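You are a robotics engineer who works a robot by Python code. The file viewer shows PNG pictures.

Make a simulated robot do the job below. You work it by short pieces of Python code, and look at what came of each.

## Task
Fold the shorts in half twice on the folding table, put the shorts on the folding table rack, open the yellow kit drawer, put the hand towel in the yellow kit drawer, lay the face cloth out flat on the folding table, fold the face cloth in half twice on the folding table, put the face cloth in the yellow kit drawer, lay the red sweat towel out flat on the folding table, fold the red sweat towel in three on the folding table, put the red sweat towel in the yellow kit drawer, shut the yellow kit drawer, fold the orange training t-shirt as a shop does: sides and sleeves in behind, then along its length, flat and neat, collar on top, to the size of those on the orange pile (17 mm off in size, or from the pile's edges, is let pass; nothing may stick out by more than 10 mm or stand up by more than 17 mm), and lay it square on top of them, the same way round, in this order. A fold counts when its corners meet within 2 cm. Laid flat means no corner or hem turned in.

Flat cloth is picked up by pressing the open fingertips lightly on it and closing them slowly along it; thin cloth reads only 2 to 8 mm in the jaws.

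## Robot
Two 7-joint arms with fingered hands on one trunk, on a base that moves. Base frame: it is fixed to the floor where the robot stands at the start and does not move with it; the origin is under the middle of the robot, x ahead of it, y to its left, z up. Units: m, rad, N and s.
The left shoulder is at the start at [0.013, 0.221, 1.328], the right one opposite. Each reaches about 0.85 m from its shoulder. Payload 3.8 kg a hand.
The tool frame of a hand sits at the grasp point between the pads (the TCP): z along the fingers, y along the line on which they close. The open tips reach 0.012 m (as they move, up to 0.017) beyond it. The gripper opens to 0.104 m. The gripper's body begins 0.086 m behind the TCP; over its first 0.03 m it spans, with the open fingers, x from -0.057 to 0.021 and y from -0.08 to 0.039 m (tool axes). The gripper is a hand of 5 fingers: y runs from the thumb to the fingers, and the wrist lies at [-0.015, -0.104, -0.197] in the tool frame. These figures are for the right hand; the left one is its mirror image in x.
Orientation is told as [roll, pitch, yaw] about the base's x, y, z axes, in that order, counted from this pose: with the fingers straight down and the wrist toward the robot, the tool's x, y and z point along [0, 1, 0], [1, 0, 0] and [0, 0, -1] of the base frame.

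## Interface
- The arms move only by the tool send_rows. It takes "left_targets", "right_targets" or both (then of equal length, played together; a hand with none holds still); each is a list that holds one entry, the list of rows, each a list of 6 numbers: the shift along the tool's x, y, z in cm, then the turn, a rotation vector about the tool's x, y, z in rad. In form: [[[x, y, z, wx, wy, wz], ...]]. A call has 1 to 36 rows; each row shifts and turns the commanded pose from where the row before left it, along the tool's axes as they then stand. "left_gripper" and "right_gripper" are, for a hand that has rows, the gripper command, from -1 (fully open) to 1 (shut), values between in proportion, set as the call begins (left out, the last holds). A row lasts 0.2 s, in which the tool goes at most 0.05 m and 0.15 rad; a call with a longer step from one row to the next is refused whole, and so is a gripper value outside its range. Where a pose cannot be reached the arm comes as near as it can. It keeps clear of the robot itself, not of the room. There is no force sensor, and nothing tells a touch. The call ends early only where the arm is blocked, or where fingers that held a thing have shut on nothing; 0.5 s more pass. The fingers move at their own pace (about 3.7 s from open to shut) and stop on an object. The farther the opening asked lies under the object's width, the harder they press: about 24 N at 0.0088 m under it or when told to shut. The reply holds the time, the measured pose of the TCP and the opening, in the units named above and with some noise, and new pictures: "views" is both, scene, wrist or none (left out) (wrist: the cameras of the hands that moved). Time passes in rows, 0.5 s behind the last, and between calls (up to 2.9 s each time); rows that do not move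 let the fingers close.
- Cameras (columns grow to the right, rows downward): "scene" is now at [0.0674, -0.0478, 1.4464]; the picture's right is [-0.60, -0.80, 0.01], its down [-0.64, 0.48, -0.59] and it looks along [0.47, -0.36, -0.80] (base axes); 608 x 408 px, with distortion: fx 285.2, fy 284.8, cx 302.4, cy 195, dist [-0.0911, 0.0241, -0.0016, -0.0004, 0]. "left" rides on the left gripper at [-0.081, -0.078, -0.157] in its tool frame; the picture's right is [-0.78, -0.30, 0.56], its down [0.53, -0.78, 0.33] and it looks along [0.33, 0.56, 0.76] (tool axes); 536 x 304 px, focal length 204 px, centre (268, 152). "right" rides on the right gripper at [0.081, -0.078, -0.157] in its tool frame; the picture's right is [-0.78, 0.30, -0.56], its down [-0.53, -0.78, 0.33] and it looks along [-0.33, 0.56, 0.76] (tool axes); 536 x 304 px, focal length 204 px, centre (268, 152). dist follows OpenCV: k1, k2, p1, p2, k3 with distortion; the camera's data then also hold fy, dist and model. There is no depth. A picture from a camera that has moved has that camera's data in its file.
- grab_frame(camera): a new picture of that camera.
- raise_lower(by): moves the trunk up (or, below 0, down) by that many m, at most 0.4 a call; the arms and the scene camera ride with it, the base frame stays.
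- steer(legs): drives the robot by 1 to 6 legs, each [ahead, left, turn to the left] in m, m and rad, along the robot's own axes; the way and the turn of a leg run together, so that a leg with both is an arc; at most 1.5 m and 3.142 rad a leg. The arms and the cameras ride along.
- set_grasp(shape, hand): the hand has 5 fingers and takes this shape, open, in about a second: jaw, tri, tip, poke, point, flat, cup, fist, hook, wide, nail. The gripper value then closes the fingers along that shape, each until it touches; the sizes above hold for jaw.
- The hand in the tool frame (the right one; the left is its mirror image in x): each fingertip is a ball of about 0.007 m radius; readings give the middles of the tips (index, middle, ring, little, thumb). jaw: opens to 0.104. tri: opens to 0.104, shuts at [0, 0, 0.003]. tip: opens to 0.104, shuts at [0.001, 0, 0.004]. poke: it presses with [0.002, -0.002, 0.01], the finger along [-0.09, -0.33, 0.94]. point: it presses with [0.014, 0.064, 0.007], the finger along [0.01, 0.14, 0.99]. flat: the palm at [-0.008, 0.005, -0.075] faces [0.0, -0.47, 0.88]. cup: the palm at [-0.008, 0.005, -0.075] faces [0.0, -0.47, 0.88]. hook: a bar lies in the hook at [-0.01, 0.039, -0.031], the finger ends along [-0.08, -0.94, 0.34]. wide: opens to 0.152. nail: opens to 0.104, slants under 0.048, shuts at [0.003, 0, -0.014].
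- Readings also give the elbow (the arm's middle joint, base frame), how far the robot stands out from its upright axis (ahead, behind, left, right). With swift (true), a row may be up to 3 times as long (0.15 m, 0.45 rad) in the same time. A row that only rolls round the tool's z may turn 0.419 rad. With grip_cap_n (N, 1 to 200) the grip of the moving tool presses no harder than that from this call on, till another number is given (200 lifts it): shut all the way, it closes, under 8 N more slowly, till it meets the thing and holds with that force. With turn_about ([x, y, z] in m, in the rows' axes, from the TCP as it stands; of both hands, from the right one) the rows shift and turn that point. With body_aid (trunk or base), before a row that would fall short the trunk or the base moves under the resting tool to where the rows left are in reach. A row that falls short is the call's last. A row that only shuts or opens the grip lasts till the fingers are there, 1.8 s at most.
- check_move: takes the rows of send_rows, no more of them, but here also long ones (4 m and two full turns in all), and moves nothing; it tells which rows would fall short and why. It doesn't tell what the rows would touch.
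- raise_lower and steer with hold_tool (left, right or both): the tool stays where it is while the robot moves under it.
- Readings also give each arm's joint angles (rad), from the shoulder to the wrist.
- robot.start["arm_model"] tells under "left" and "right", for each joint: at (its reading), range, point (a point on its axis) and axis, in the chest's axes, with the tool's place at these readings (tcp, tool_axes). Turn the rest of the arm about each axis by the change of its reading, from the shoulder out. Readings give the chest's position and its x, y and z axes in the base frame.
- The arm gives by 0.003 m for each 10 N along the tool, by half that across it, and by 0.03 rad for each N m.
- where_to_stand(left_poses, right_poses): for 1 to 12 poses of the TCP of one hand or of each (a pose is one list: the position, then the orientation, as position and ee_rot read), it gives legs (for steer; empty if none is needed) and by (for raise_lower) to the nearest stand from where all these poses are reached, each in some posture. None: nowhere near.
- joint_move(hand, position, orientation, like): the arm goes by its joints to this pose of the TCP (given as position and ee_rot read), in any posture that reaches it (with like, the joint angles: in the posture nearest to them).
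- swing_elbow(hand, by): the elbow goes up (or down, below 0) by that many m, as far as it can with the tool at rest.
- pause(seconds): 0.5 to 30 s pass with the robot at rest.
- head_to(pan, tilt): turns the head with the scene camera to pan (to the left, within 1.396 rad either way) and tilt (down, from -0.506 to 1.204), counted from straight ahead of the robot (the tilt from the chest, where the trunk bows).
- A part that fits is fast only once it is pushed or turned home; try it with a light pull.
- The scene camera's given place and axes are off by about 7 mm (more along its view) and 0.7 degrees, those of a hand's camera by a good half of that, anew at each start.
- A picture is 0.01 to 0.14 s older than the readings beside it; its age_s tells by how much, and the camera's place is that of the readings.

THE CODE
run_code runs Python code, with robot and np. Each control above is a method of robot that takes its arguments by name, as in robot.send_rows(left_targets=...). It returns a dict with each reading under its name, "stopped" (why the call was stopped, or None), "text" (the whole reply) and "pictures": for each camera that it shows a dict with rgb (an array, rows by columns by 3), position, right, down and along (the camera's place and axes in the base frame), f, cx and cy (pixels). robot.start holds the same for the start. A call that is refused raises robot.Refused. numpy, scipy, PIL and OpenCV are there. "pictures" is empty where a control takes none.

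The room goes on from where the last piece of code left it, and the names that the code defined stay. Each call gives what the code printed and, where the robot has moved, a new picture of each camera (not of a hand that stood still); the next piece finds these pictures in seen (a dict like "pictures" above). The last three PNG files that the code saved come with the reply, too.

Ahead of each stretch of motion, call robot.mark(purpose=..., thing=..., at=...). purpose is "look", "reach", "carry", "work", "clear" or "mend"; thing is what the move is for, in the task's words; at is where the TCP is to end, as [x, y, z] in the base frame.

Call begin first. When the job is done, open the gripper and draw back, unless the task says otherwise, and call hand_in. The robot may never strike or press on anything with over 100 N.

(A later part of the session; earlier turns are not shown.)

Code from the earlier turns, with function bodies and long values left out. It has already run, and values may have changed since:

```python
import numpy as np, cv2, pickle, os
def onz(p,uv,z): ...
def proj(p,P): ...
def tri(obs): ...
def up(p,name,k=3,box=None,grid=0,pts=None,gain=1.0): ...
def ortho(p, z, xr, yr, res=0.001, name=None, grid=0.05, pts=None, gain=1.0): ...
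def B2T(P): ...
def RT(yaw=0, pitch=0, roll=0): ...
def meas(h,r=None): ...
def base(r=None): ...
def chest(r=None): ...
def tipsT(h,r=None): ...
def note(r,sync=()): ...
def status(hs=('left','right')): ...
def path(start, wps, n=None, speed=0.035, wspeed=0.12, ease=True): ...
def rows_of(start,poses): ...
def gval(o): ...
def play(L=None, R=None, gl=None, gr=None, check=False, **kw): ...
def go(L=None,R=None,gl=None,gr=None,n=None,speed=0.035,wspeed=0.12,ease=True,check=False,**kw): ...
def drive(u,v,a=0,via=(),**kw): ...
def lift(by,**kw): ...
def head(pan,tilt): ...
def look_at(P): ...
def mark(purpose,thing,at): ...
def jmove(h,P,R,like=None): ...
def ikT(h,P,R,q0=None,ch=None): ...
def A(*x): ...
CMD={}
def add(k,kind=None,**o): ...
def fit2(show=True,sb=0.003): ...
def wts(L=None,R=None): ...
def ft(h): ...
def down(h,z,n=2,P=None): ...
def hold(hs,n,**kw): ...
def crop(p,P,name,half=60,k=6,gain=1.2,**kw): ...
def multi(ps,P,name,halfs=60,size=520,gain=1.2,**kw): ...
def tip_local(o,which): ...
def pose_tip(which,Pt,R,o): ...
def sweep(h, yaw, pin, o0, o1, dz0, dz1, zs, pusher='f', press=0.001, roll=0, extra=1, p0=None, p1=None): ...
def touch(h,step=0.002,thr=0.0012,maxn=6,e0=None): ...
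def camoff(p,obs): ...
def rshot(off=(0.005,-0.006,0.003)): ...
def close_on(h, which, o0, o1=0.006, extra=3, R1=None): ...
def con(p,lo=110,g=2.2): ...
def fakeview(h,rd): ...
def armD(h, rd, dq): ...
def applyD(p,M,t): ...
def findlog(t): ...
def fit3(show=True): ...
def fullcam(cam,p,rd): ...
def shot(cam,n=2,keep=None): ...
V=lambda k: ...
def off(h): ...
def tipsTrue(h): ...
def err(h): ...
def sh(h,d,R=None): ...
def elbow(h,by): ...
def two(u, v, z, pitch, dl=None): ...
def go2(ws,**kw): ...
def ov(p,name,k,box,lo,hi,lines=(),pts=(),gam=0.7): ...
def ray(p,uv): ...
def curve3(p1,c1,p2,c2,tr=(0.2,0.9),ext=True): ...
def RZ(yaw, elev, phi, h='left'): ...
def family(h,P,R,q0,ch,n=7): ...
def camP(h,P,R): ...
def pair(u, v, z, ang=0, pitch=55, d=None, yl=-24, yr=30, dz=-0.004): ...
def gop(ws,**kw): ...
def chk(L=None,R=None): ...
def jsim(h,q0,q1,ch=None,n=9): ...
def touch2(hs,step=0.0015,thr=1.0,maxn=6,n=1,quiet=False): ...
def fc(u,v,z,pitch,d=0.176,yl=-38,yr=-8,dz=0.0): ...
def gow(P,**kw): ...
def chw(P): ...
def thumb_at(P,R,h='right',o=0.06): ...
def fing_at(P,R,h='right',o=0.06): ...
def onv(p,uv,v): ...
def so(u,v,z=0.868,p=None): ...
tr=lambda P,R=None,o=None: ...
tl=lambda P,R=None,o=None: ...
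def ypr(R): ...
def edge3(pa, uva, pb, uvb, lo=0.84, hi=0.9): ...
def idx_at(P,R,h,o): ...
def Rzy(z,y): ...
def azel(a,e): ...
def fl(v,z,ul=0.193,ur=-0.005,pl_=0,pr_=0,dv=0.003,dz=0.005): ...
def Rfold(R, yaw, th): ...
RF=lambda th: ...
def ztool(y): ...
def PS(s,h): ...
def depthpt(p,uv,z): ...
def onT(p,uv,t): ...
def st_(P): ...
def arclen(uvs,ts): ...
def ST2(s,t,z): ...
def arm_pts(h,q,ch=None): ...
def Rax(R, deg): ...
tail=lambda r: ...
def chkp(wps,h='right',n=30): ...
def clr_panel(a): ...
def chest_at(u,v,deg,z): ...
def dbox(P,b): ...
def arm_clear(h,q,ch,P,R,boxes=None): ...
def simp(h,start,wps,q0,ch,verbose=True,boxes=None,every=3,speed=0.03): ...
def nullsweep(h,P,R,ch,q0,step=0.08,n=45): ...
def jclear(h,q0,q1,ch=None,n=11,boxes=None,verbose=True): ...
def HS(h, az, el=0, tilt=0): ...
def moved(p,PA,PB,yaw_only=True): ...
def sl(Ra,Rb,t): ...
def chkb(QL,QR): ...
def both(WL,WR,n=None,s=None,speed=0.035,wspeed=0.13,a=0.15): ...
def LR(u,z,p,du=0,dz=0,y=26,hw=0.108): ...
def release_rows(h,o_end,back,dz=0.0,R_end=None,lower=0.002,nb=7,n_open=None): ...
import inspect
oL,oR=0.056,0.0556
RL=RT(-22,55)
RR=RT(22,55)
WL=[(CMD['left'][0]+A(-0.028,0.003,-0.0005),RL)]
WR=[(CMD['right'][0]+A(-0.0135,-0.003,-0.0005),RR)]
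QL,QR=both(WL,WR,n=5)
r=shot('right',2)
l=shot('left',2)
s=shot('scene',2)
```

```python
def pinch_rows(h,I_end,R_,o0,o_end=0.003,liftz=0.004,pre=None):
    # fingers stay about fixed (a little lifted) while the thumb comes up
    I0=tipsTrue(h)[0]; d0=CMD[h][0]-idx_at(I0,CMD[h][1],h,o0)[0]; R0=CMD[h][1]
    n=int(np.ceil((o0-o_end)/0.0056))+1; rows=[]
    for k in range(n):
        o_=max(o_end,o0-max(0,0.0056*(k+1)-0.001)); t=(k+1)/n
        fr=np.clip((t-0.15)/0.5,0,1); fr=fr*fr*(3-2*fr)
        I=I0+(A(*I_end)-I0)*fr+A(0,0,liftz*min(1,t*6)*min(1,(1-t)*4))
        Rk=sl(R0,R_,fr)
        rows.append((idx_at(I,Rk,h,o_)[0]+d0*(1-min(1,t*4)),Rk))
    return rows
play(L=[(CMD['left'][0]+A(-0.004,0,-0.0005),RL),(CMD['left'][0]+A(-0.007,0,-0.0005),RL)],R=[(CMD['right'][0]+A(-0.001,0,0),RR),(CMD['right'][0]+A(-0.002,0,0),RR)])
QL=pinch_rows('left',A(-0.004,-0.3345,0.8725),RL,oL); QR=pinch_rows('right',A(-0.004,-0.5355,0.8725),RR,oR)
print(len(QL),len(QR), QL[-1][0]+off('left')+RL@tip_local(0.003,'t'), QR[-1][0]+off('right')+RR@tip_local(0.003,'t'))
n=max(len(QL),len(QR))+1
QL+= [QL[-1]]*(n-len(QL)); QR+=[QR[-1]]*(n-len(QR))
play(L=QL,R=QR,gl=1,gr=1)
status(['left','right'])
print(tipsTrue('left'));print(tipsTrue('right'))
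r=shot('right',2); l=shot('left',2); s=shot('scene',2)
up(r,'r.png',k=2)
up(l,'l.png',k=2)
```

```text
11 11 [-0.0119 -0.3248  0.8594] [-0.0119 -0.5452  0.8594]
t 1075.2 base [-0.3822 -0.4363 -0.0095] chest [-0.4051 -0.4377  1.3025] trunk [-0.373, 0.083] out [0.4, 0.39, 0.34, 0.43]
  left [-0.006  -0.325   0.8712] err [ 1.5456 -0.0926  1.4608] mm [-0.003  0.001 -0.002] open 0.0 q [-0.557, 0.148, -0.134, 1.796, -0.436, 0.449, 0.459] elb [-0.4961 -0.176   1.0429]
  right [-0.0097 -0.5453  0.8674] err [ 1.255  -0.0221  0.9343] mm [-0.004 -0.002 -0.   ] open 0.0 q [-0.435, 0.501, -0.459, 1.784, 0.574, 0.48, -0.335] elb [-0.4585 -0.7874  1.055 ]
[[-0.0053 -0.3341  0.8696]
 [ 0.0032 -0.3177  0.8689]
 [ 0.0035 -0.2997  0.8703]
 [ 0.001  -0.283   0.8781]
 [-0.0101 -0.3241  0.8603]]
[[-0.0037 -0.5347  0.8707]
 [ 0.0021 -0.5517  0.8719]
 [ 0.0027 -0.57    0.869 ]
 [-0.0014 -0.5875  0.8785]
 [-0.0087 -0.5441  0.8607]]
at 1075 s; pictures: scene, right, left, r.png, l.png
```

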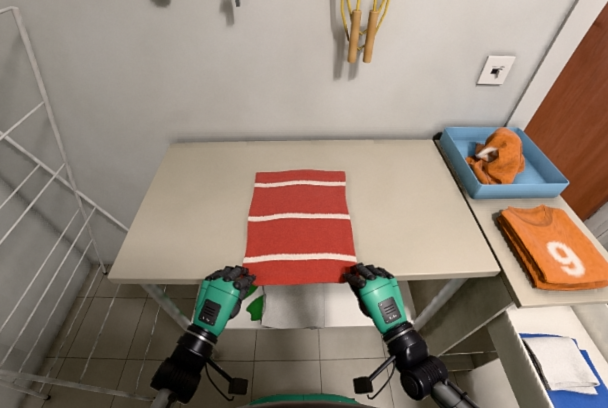

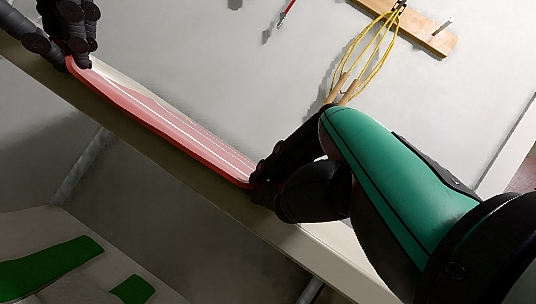

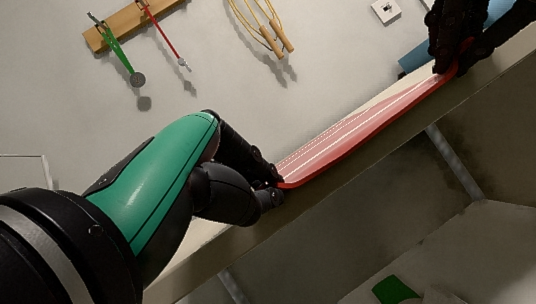

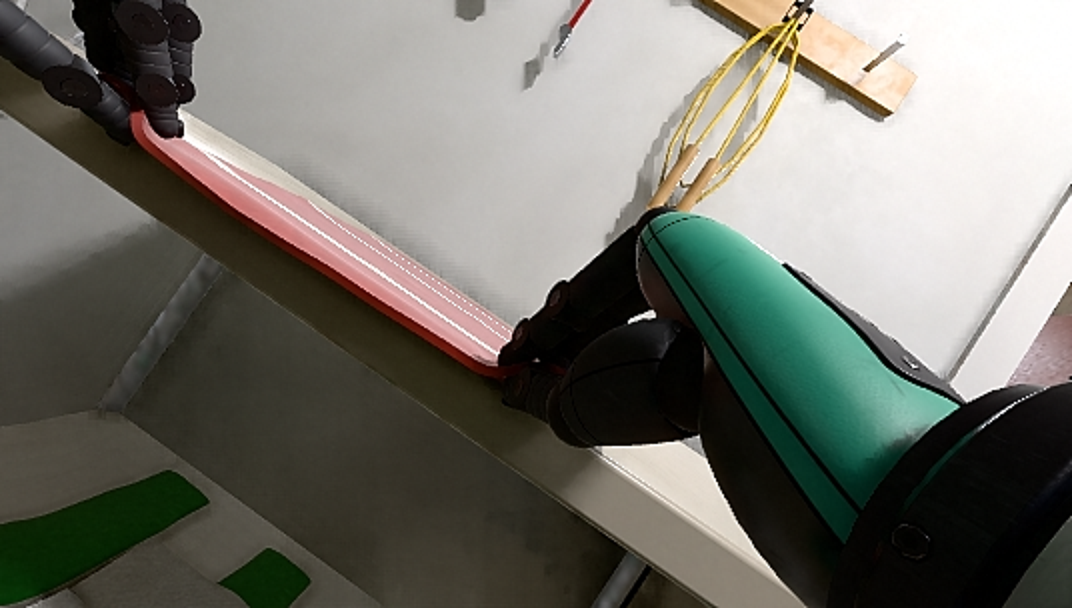

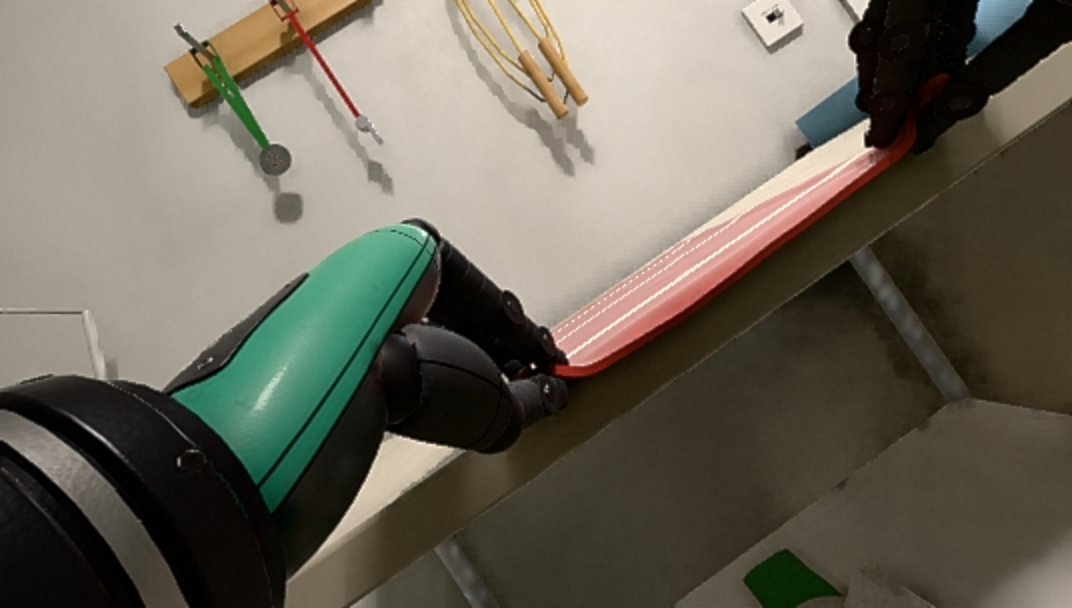

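```python
def pz(h,P,R_): return (A(*P)-off(h),R_)
print(off('left'),off('right'))
vL,vR=-0.3245,-0.5465
WL=[pz('left',(-0.022,vL,0.895),RT(-22,48)),pz('left',(-0.05,vL,0.945),RT(-21,35)),pz('left',(-0.062,vL,0.975),RT(-20,24))]
WR=[pz('right',(-0.022,vR,0.895),RT(22,48)),pz('right',(-0.05,vR,0.945),RT(21,35)),pz('right',(-0.062,vR,0.975),RT(20,24))]
QL,QR=both(WL,WR,n=11)
if chkb(QL,QR):
    mark('work','red sweat towel',A(-0.06,-0.435,0.975))
    play(L=QL,R=QR)
status(['left','right'])
r=shot('right',2); l=shot('left',2); s=shot('scene',2)
up(r,'r.png',k=2)
up(l,'l.png',k=2)
ortho(s,0.864,(-0.15,0.35),(-0.68,-0.2),0.0007,'o.png',0.05)
```

```text
[-0.0011 -0.0011 -0.0011] [0.0021 0.0014 0.0023]
left max step 1.56 0.058
right max step 1.56 0.058
['left hand would fall short: row 10 (row 10: joint 4 at its end (1 is at the shoulder); short by 0.006 m and 0.035 rad; the last pose is in reach with the trunk moved by 0.05 m; with body_aid the robot looks for a place from which the rows are in reach)', 'right hand would fall short: row 10 (row 10: joint 4 at its end (1 is at the shoulder); short by 0.004 m and 0.017 rad; the last pose is in reach with the trunk moved by 0.05 m; with body_aid the robot looks for a place from which the rows are in reach)']
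t 1075.2 base [-0.3822 -0.4363 -0.0095] chest [-0.4051 -0.4377  1.3025] trunk [-0.373, 0.083] out [0.4, 0.39, 0.34, 0.43]
  left [-0.006  -0.325   0.8712] err [ 1.5456 -0.0926  1.4608] mm [-0.003  0.001 -0.002] open 0.0 q [-0.557, 0.148, -0.134, 1.796, -0.436, 0.449, 0.459] elb [-0.4961 -0.176   1.0429]
  right [-0.0097 -0.5453  0.8674] err [ 1.255  -0.0221  0.9343] mm [-0.004 -0.002 -0.   ] open 0.0 q [-0.435, 0.501, -0.459, 1.784, 0.574, 0.48, -0.335] elb [-0.4585 -0.7874  1.055 ]
at 1075 s; pictures: scene, r.png, l.png, o.png
```

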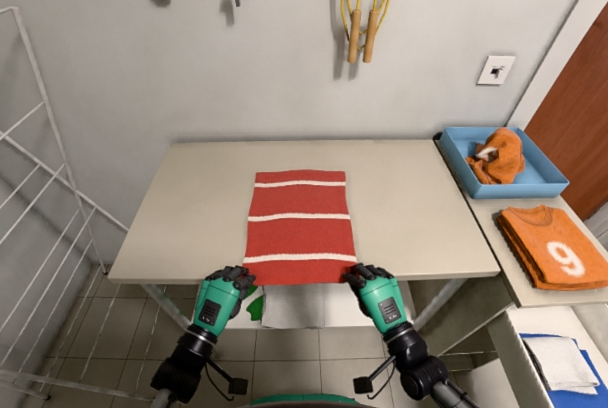

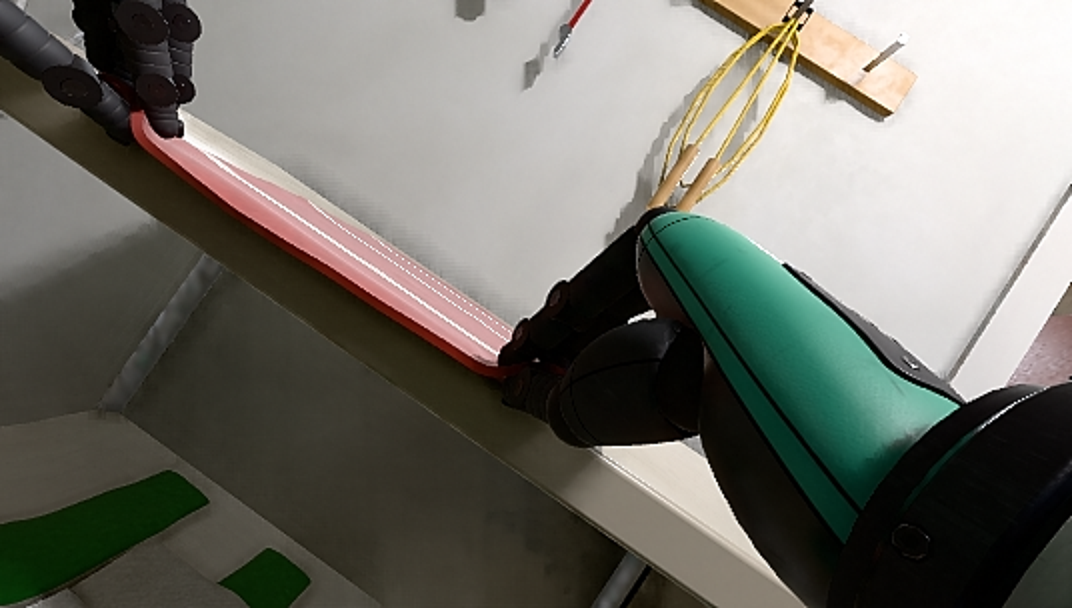

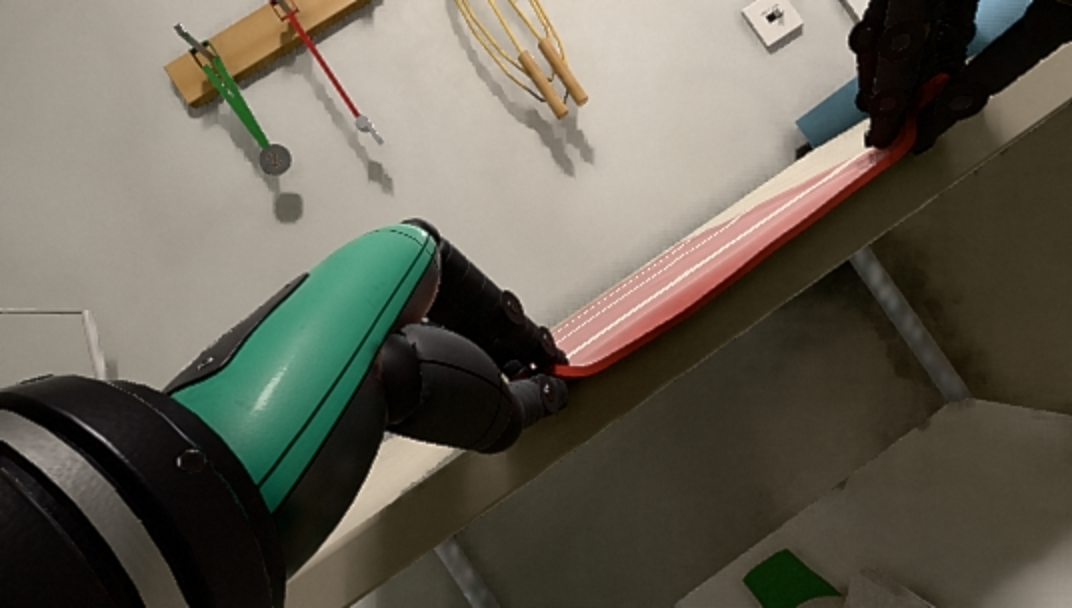

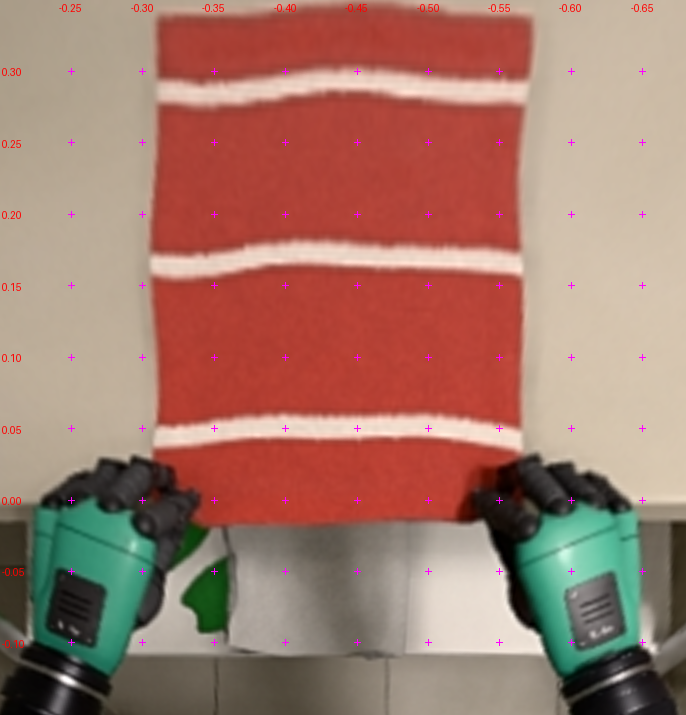

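```python
WL=[pz('left',(-0.025,vL,0.89),RT(-22,50)),pz('left',(-0.06,vL,0.92),RT(-21,42)),pz('left',(-0.088,vL,0.945),RT(-20,35))]
WR=[pz('right',(-0.025,vR,0.89),RT(22,50)),pz('right',(-0.06,vR,0.92),RT(21,42)),pz('right',(-0.088,vR,0.945),RT(20,35))]
EL=[pz('left',(-0.045,vL,0.95),RT(-19,22)),pz('left',(0.01,vL,0.935),RT(-18,5)),pz('left',(0.07,vL,0.885),RT(-18,-12))]
ER=[pz('right',(-0.045,vR,0.95),RT(19,22)),pz('right',(0.01,vR,0.935),RT(18,5)),pz('right',(0.07,vR,0.885),RT(18,-12))]
ok=chkb(*both(WL+EL,WR+ER,n=24))
QL,QR=both(WL,WR,n=10)
if ok:
    mark('work','red sweat towel',A(-0.088,-0.435,0.945))
    play(L=QL,R=QR)
    status(['left','right'])
    r=shot('right',2); l=shot('left',2); s=shot('scene',2)
    up(r,'r.png',k=2)
    up(l,'l.png',k=2)
    ortho(s,0.864,(-0.15,0.35),(-0.68,-0.2),0.0007,'o.png',0.05)
```

```text
left max step 1.89 0.06
right max step 1.89 0.06
['every row is in reach']
t 1077.9 base [-0.3822 -0.4363 -0.0095] chest [-0.4047 -0.438   1.3024] trunk [-0.373, 0.083] out [0.32, 0.39, 0.41, 0.34]
  left [-0.0853 -0.3236  0.9462] err [ 1.5375 -0.1547  0.0587] mm [ 0.     0.005 -0.001] open 0.0 q [-0.885, 0.44, -0.211, 2.435, -0.414, -0.241, 0.536] elb [-0.5549 -0.097   1.1139]
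  right [-0.0881 -0.548   0.9429] err [ 1.9253 -0.0953  0.177 ] mm [ 0.005 -0.001 -0.002] open 0.0 q [-0.932, 0.169, -0.154, 2.419, 0.508, -0.232, -0.559] elb [-0.584  -0.7029  1.1109]
at 1079 s; pictures: scene, right, left, r.png, l.png, o.png
```

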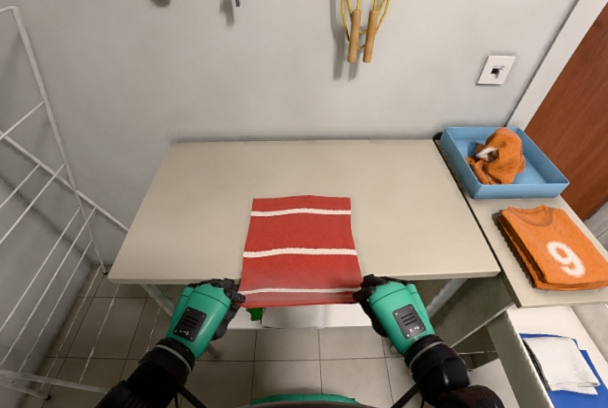

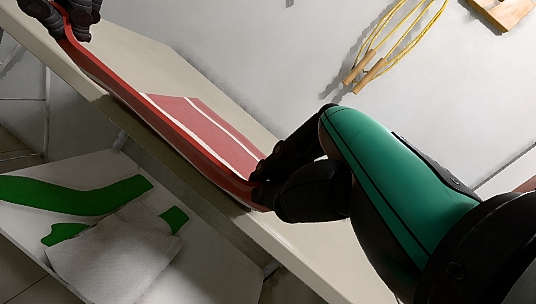

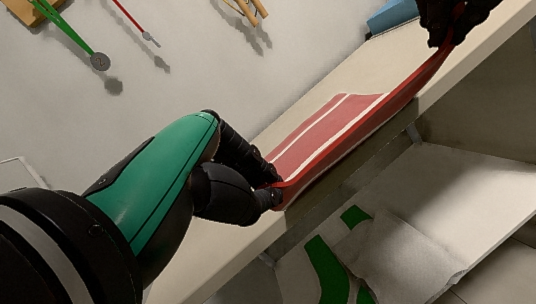

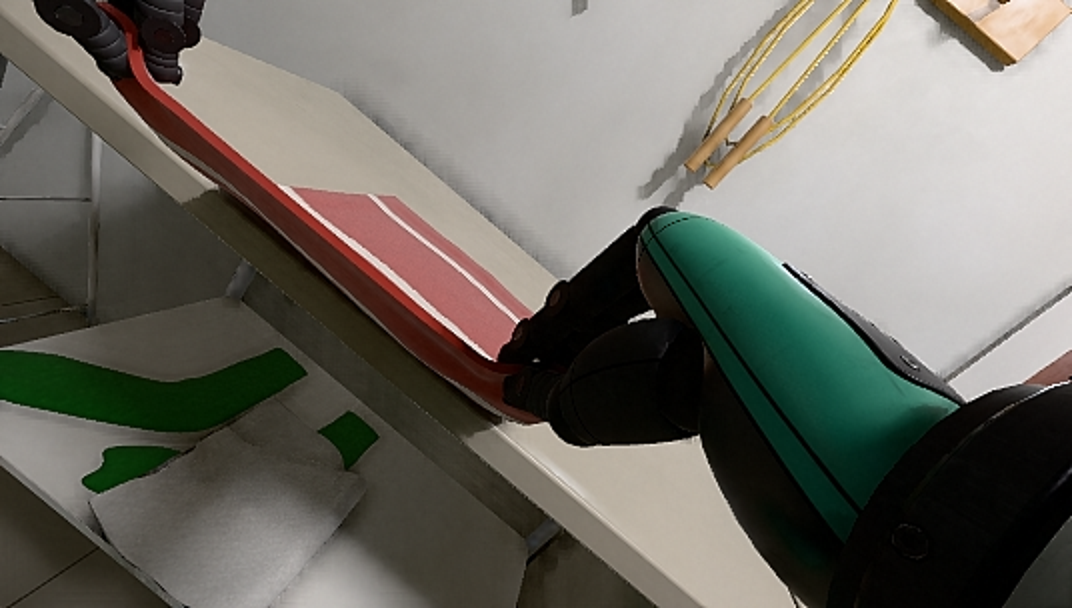

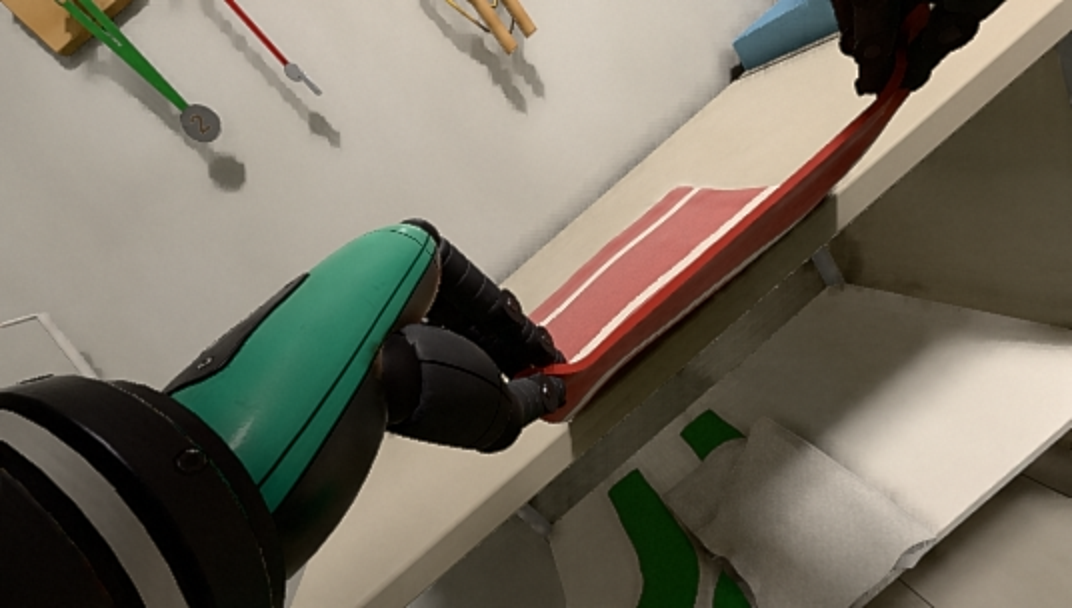

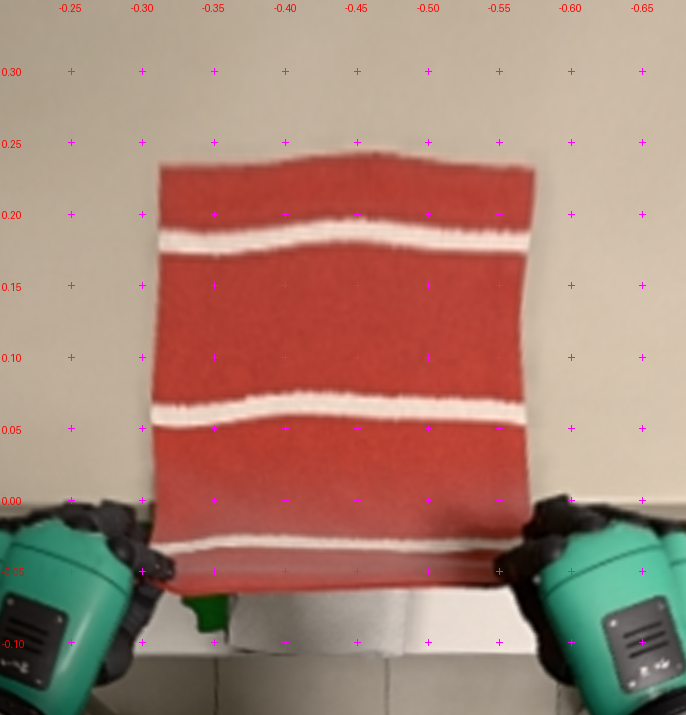

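```python
EL=[pz('left',(-0.045,vL,0.95),RT(-19,22)),pz('left',(0.005,vL,0.945),RT(-18,7)),pz('left',(0.05,vL,0.917),RT(-18,-6)),pz('left',(0.076,vL,0.887),RT(-18,-14))]
ER=[pz('right',(-0.045,vR,0.95),RT(19,22)),pz('right',(0.005,vR,0.945),RT(18,7)),pz('right',(0.05,vR,0.917),RT(18,-6)),pz('right',(0.076,vR,0.887),RT(18,-14))]
QL,QR=both(EL,ER,n=14)
if chkb(QL,QR):
    mark('work','red sweat towel',A(0.08,-0.435,0.885))
    play(L=QL,R=QR)
    status(['left','right'])
    r=shot('right',2); l=shot('left',2); s=shot('scene',2)
    up(r,'r.png',k=2)
    up(l,'l.png',k=2)
    ortho(s,0.866,(-0.1,0.3),(-0.68,-0.2),0.0006,'o.png',0.05)
```

```text
left max step 1.88 0.073
right max step 1.88 0.073
['every row is in reach']
t 1086.0 base [-0.3823 -0.4363 -0.0095] chest [-0.405  -0.4376  1.3032] trunk [-0.373, 0.083] out [0.52, 0.39, 0.38, 0.34]
  left [ 0.0787 -0.3247  0.8889] err [ 1.7873 -0.712   0.9736] mm [-0.     0.005 -0.001] open 0.0 q [0.363, 0.36, -0.534, 1.721, 0.393, -1.442, 0.257] elb [-0.2457 -0.1289  1.049 ]
  right [ 0.0757 -0.5463  0.8868] err [2.0106 1.9048 2.1055] mm [ 0.003 -0.003 -0.005] open 0.0 q [0.29, 0.222, -0.421, 1.724, 0.264, -1.471, 0.145] elb [-0.2637 -0.7114  1.033 ]
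at 1087 s; pictures: scene, right, left, r.png, l.png, o.png
```

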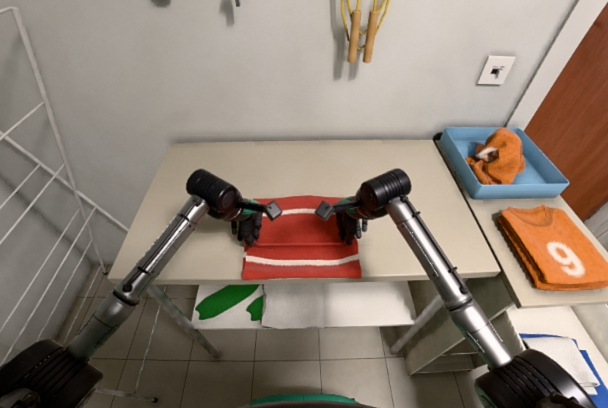

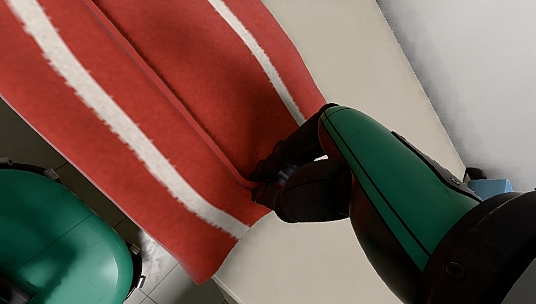

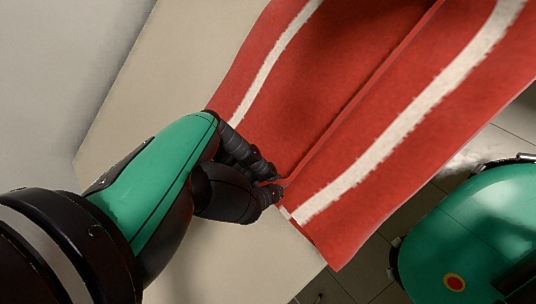

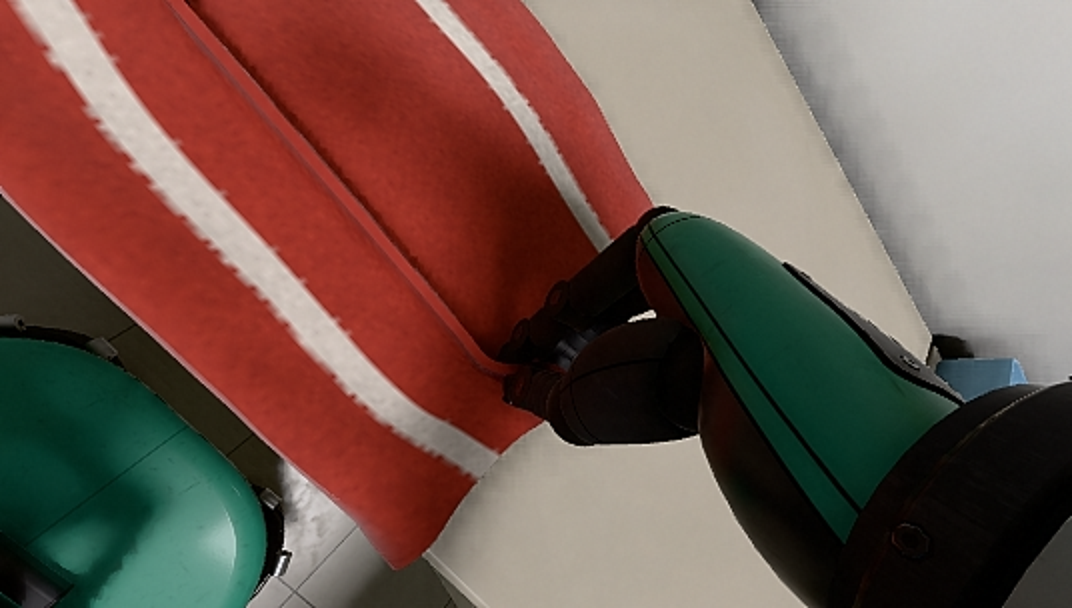

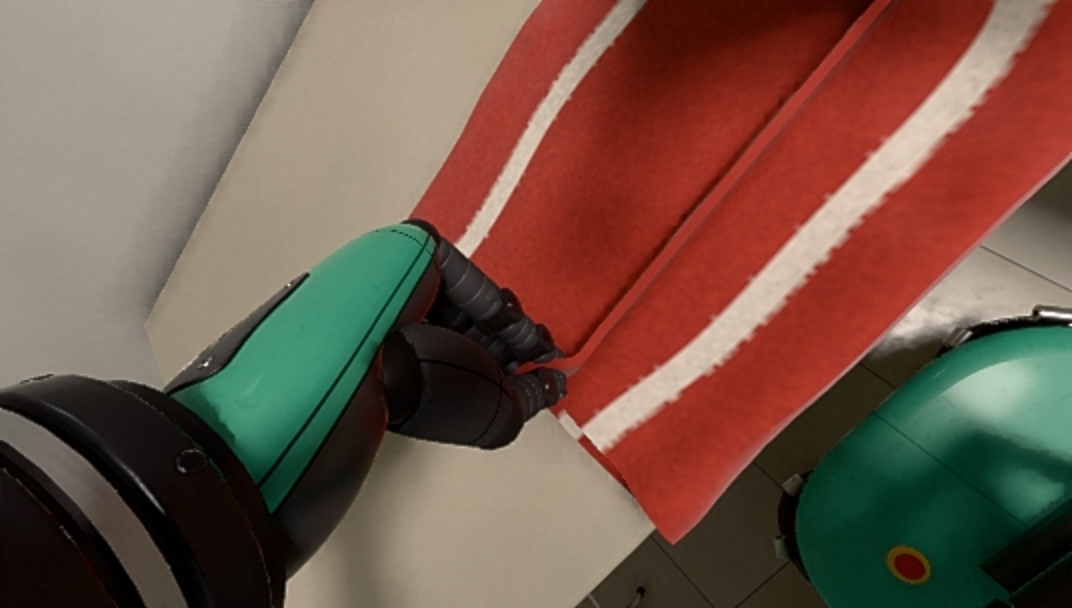

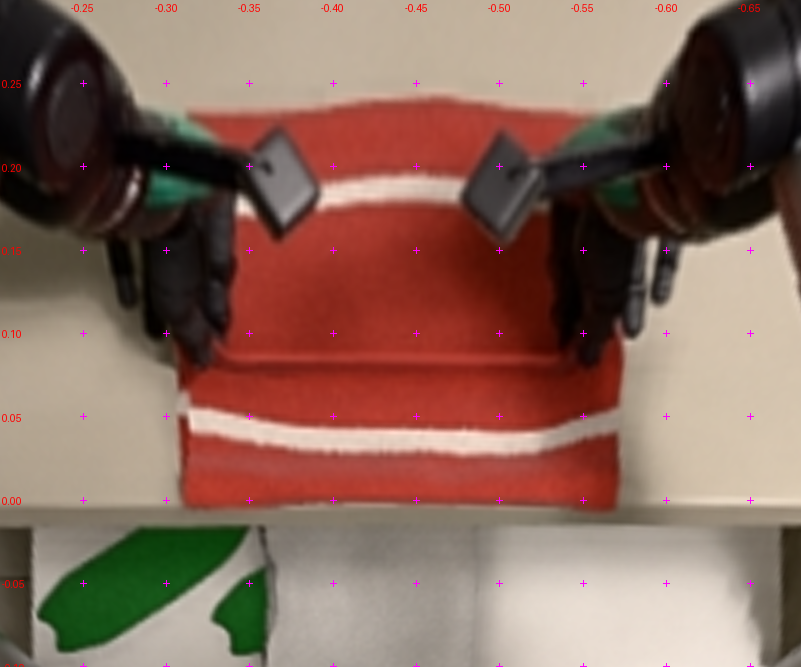

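```python
def opx(px,py,xr,yr,res,z): return A(xr[1]-py*res, yr[1]-px*res, z)
def sp(px,py,xr=(-0.1,0.3),yr=(-0.68,-0.2),res=0.0006,z=0.866): return proj(s,opx(px,py,xr,yr,res,z))
print('flap stripe L',tri([(s,sp(189,416)),(l,(596/2,441/2))]))
print('mid stripe L',onz(l,(568/2,424/2),0.864))
print('flap stripe R',tri([(s,sp(620,416)),(r,(488/2,466/2))]))
print('loop L',tri([(s,sp(186,506)),(l,(672/2,543/2))]))
print('loop R',tri([(s,sp(616,508)),(r,(396/2,569/2))]))
for z in (0.87,0.875,0.88,0.885):
    print(z,onz(s,sp(400,360),z),onz(r,(300/2,150/2),z),onz(l,(780/2,125/2),z))
up(l,'l.png',k=5,box=(250,160,370,290),gain=1.5)
up(r,'r.png',k=5,box=(170,160,300,300),gain=1.8)
```

```text
flap stripe L (array([ 0.0413, -0.3181,  0.8799]), [array([0.7, 0.4]), array([-1.7,  0.8])])
mid stripe L [ 0.0583 -0.3086  0.864 ]
flap stripe R (array([ 0.0438, -0.5686,  0.8758]), [array([-0.4,  0.3]), array([1.3, 0.4])])
loop L (array([-0.0078, -0.3131,  0.875 ]), [array([-0.2, -0.1]), array([ 0.6, -0.3])])
loop R (array([-0.0077, -0.568 ,  0.8716]), [array([-0.1,  0.1]), array([0.4, 0.2])])
0.87 [ 0.0814 -0.44    0.87  ] [ 0.0744 -0.4157  0.87  ] [ 0.0738 -0.473   0.87  ]
0.875 [ 0.0782 -0.44    0.875 ] [ 0.0729 -0.4177  0.875 ] [ 0.0723 -0.4708  0.875 ]
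0.88 [ 0.0749 -0.44    0.88  ] [ 0.0714 -0.4196  0.88  ] [ 0.0708 -0.4686  0.88  ]
0.885 [ 0.0717 -0.44    0.885 ] [ 0.0699 -0.4215  0.885 ] [ 0.0693 -0.4664  0.885 ]
at 1087 s; pictures: l.png, r.png
```

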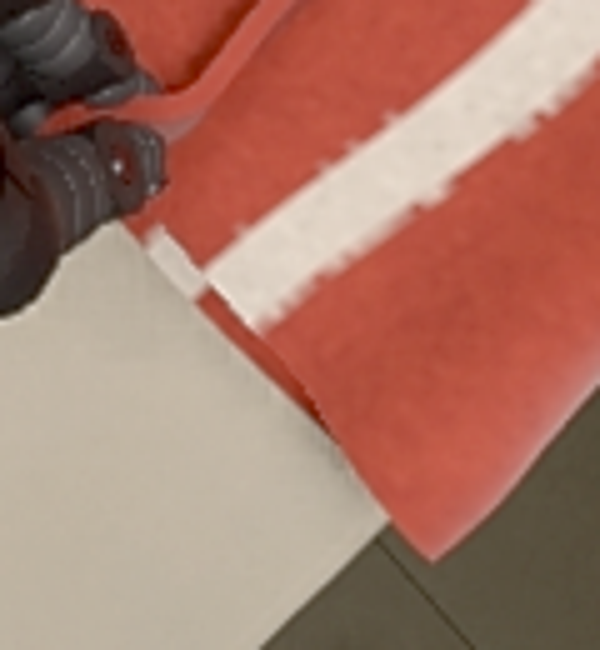

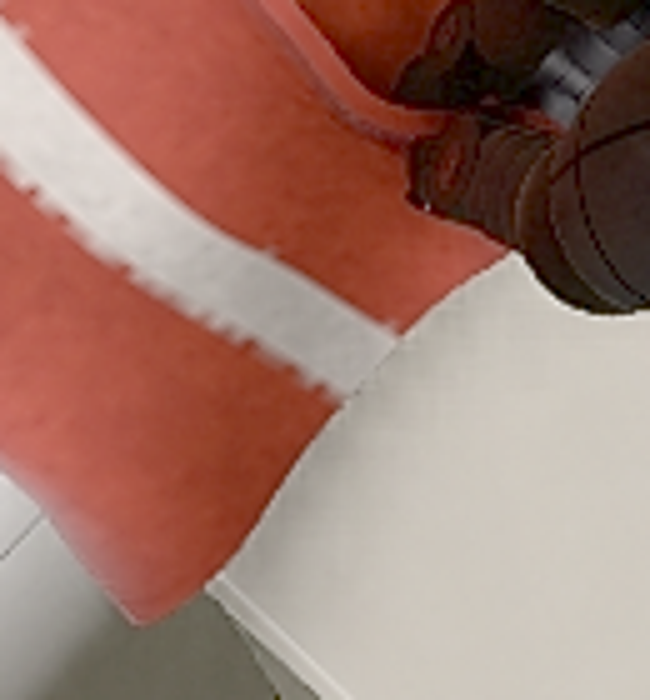

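```python
def open_rows(h,T1,R_end,o_end,n=None,o0=0.0):
    Pn,Rn=CMD[h]; T0=tipsTrue(h)[4]; d0=Pn-thumb_at(T0,Rn,h,o0)[0]
    n=n or int(np.ceil((o_end-o0)/0.0056))+1; rows=[]
    for k in range(n):
        o_=min(o_end,max(o0,o0+0.0056*(k+1)-0.002)); fr=(k+1)/n
        Rk=sl(Rn,R_end,fr)
        rows.append((thumb_at(T0+A(*T1)*fr,Rk,h,o_)[0]+d0*max(0,1-fr*2),Rk))
    return rows
mark('work','red sweat towel',A(0.086,-0.435,0.883))
WL=[pz('left',(0.0845,vL+0.003,0.8825),RT(-18,-14))]; WR=[pz('right',(0.0835,vR+0.001,0.8825),RT(18,-14))]
QL,QR=both(WL,WR,n=3); play(L=QL,R=QR)
print(err('left'),err('right')); print(tipsTrue('left')[[0,1,4]],tipsTrue('right')[[0,1,4]])
mark('clear','red sweat towel',A(0.10,-0.435,0.89))
QL=open_rows('left',(0,0,0.001),RT(-18,8),0.04); QR=open_rows('right',(0,0,0.001),RT(18,8),0.04)
play(L=QL,R=QR,gl=gval(0.04),gr=gval(0.04))
status(['left','right'])
print(tipsTrue('left')[[0,1,4]],tipsTrue('right')[[0,1,4]])
r=shot('right',2); l=shot('left',2); s=shot('scene',2)
up(r,'r.png',k=2,gain=1.4)
up(l,'l.png',k=2,gain=1.3)
ortho(s,0.868,(-0.1,0.3),(-0.68,-0.2),0.0006,'o.png',0.05)
```

```text
[ 1.9 -1.2  1.5] [2.6 1.7 2.4]
[[ 0.0871 -0.3296  0.8793]
 [ 0.0915 -0.3121  0.8775]
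 [ 0.0798 -0.3228  0.8827]] [[ 0.0861 -0.5348  0.8792]
 [ 0.0936 -0.553   0.88  ]
 [ 0.0799 -0.5457  0.8838]]
t 1091.0 base [-0.3822 -0.4363 -0.0095] chest [-0.4044 -0.4374  1.303 ] trunk [-0.373, 0.083] out [0.55, 0.39, 0.4, 0.36]
  left [ 0.1086 -0.3313  0.8908] err [ 2.3111  0.7174 -0.5676] mm [ 0.     0.007 -0.002] open 0.0412 q [0.18, 0.414, -0.492, 1.833, 0.243, -1.005, 0.291] elb [-0.2935 -0.1126  1.0371]
  right [ 0.1054 -0.5368  0.8883] err [ 2.4112  0.4974 -0.1065] mm [0.    0.005 0.001] open 0.0412 q [0.119, 0.265, -0.396, 1.824, 0.183, -1.031, 0.15] elb [-0.3107 -0.7246  1.022 ]
[[ 0.1316 -0.3451  0.8893]
 [ 0.1367 -0.3288  0.8891]
 [ 0.0817 -0.3224  0.8828]] [[ 0.1317 -0.5223  0.891 ]
 [ 0.1377 -0.5382  0.8914]
 [ 0.0814 -0.5439  0.8848]]
at 1091 s; pictures: scene, right, left, r.png, l.png, o.png
```

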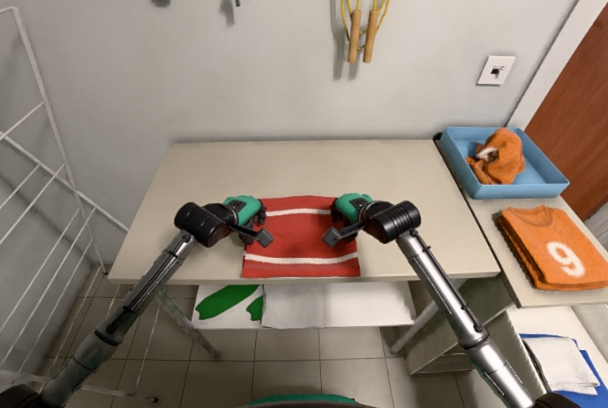

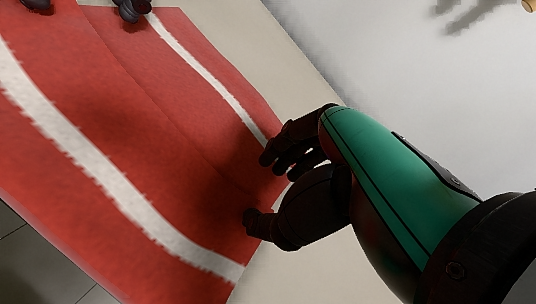

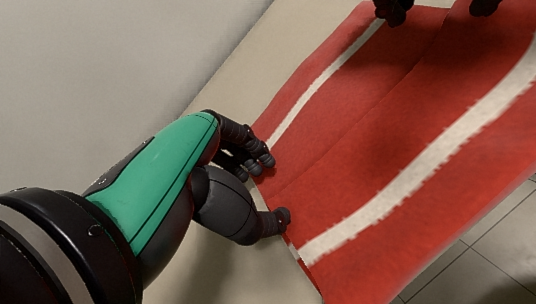

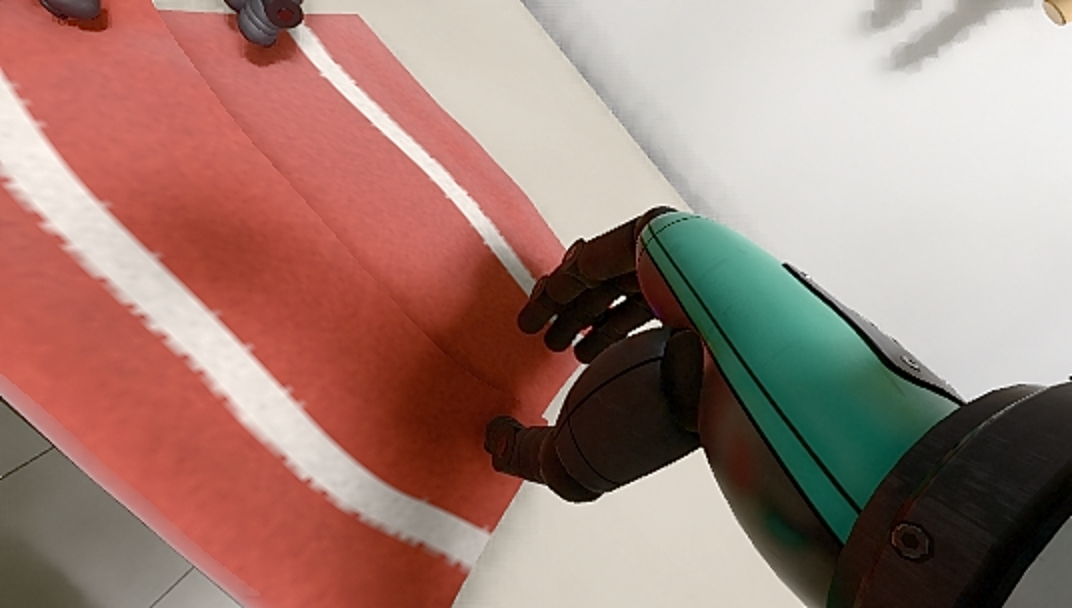

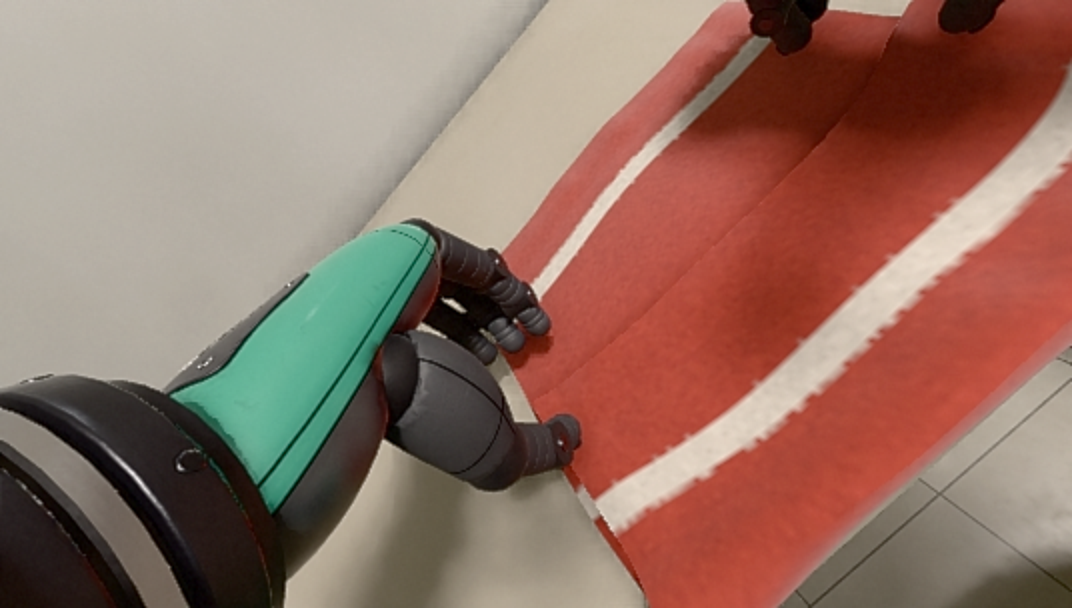

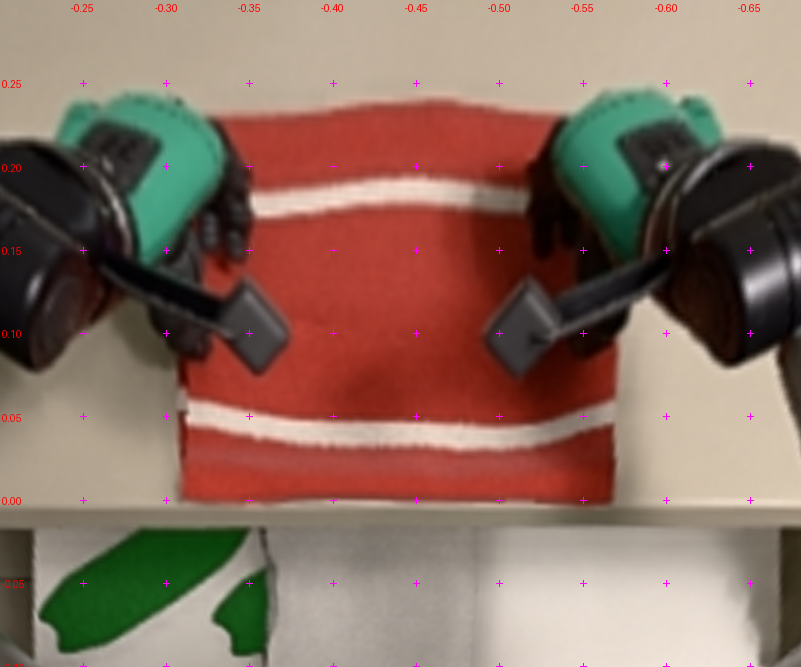

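```python
print('hem L',tri([(l,(534/2,401/2)),(r,(153/2,8/2))]))
for z in (0.869,0.873): print(z,onz(l,(534/2,401/2),z),onz(l,(740/2,210/2),z),onz(r,(340/2,240/2),z),onz(r,(510/2,388/2),z),onz(l,(900/2,20/2),z))
o2=0.058
WL=[thumb_at(A(0.078,-0.3224,0.902),RT(-18,14),'left',0.043),thumb_at(A(0.02,-0.318,0.912),RT(-20,34),'left',o2),thumb_at(A(-0.022,-0.316,0.885),RT(-22,50),'left',o2),thumb_at(A(-0.022,-0.316,0.853),RL,'left',o2)]
WR=[thumb_at(A(0.078,-0.5439,0.903),RT(18,14),'right',0.043),thumb_at(A(0.02,-0.552,0.912),RT(20,34),'right',o2),thumb_at(A(-0.022,-0.558,0.885),RT(22,50),'right',o2),thumb_at(A(-0.022,-0.558,0.853),RR,'right',o2)]
QL,QR=both(WL,WR,n=14)
if chkb(QL,QR):
    mark('reach','red sweat towel',A(0.0,-0.437,0.88))
    play(L=QL,R=QR,gl=gval(o2),gr=gval(o2))
    status(['left','right'])
    print(tipsTrue('left')[[0,1,4]],tipsTrue('right')[[0,1,4]])
    r=shot('right',2); l=shot('left',2); s=shot('scene',2,keep='redfold1')
    up(r,'r.png',k=2,gain=1.2)
    up(l,'l.png',k=2,gain=1.2)
    ortho(s,0.868,(-0.1,0.3),(-0.68,-0.2),0.0006,'o.png',0.05)
```

```text
hem L (array([ 0.1152, -0.3133,  0.8684]), [array([0.2, 0.1]), array([ 0.2, -0.2])])
0.869 [ 0.115  -0.3135  0.869 ] [ 0.1049 -0.4488  0.869 ] [ 0.1015 -0.4383  0.869 ] [ 0.113  -0.5407  0.869 ] [ 0.1136 -0.5559  0.869 ]
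0.873 [ 0.1119 -0.315   0.873 ] [ 0.1021 -0.447   0.873 ] [ 0.0988 -0.4397  0.873 ] [ 0.11   -0.5395  0.873 ] [ 0.1106 -0.5516  0.873 ]
left max step 1.58 0.071
right max step 1.59 0.071
['every row is in reach']
t 1094.3 base [-0.3822 -0.4363 -0.0095] chest [-0.4049 -0.4375  1.303 ] trunk [-0.373, 0.083] out [0.42, 0.39, 0.35, 0.37]
  left [-0.0016 -0.3231  0.8862] err [2.058  0.5694 0.0908] mm [0.003 0.005 0.   ] open 0.0564 q [-0.552, 0.253, -0.194, 1.855, -0.208, 0.372, 0.298] elb [-0.4924 -0.1482  1.0481]
  right [-0.0046 -0.5516  0.8821] err [ 2.2461 -0.0239  0.354 ] mm [ 0.001  0.006 -0.004] open 0.0566 q [-0.532, 0.311, -0.25, 1.838, -0.016, 0.377, 0.141] elb [-0.4888 -0.7405  1.0489]
[[ 0.0173 -0.3386  0.9119]
 [ 0.0237 -0.3223  0.9118]
 [-0.02   -0.3167  0.8531]] [[ 0.0173 -0.5349  0.9117]
 [ 0.0245 -0.5507  0.9115]
 [-0.0203 -0.5566  0.8527]]
at 1094 s; pictures: scene, right, left, r.png, l.png, o.png
```

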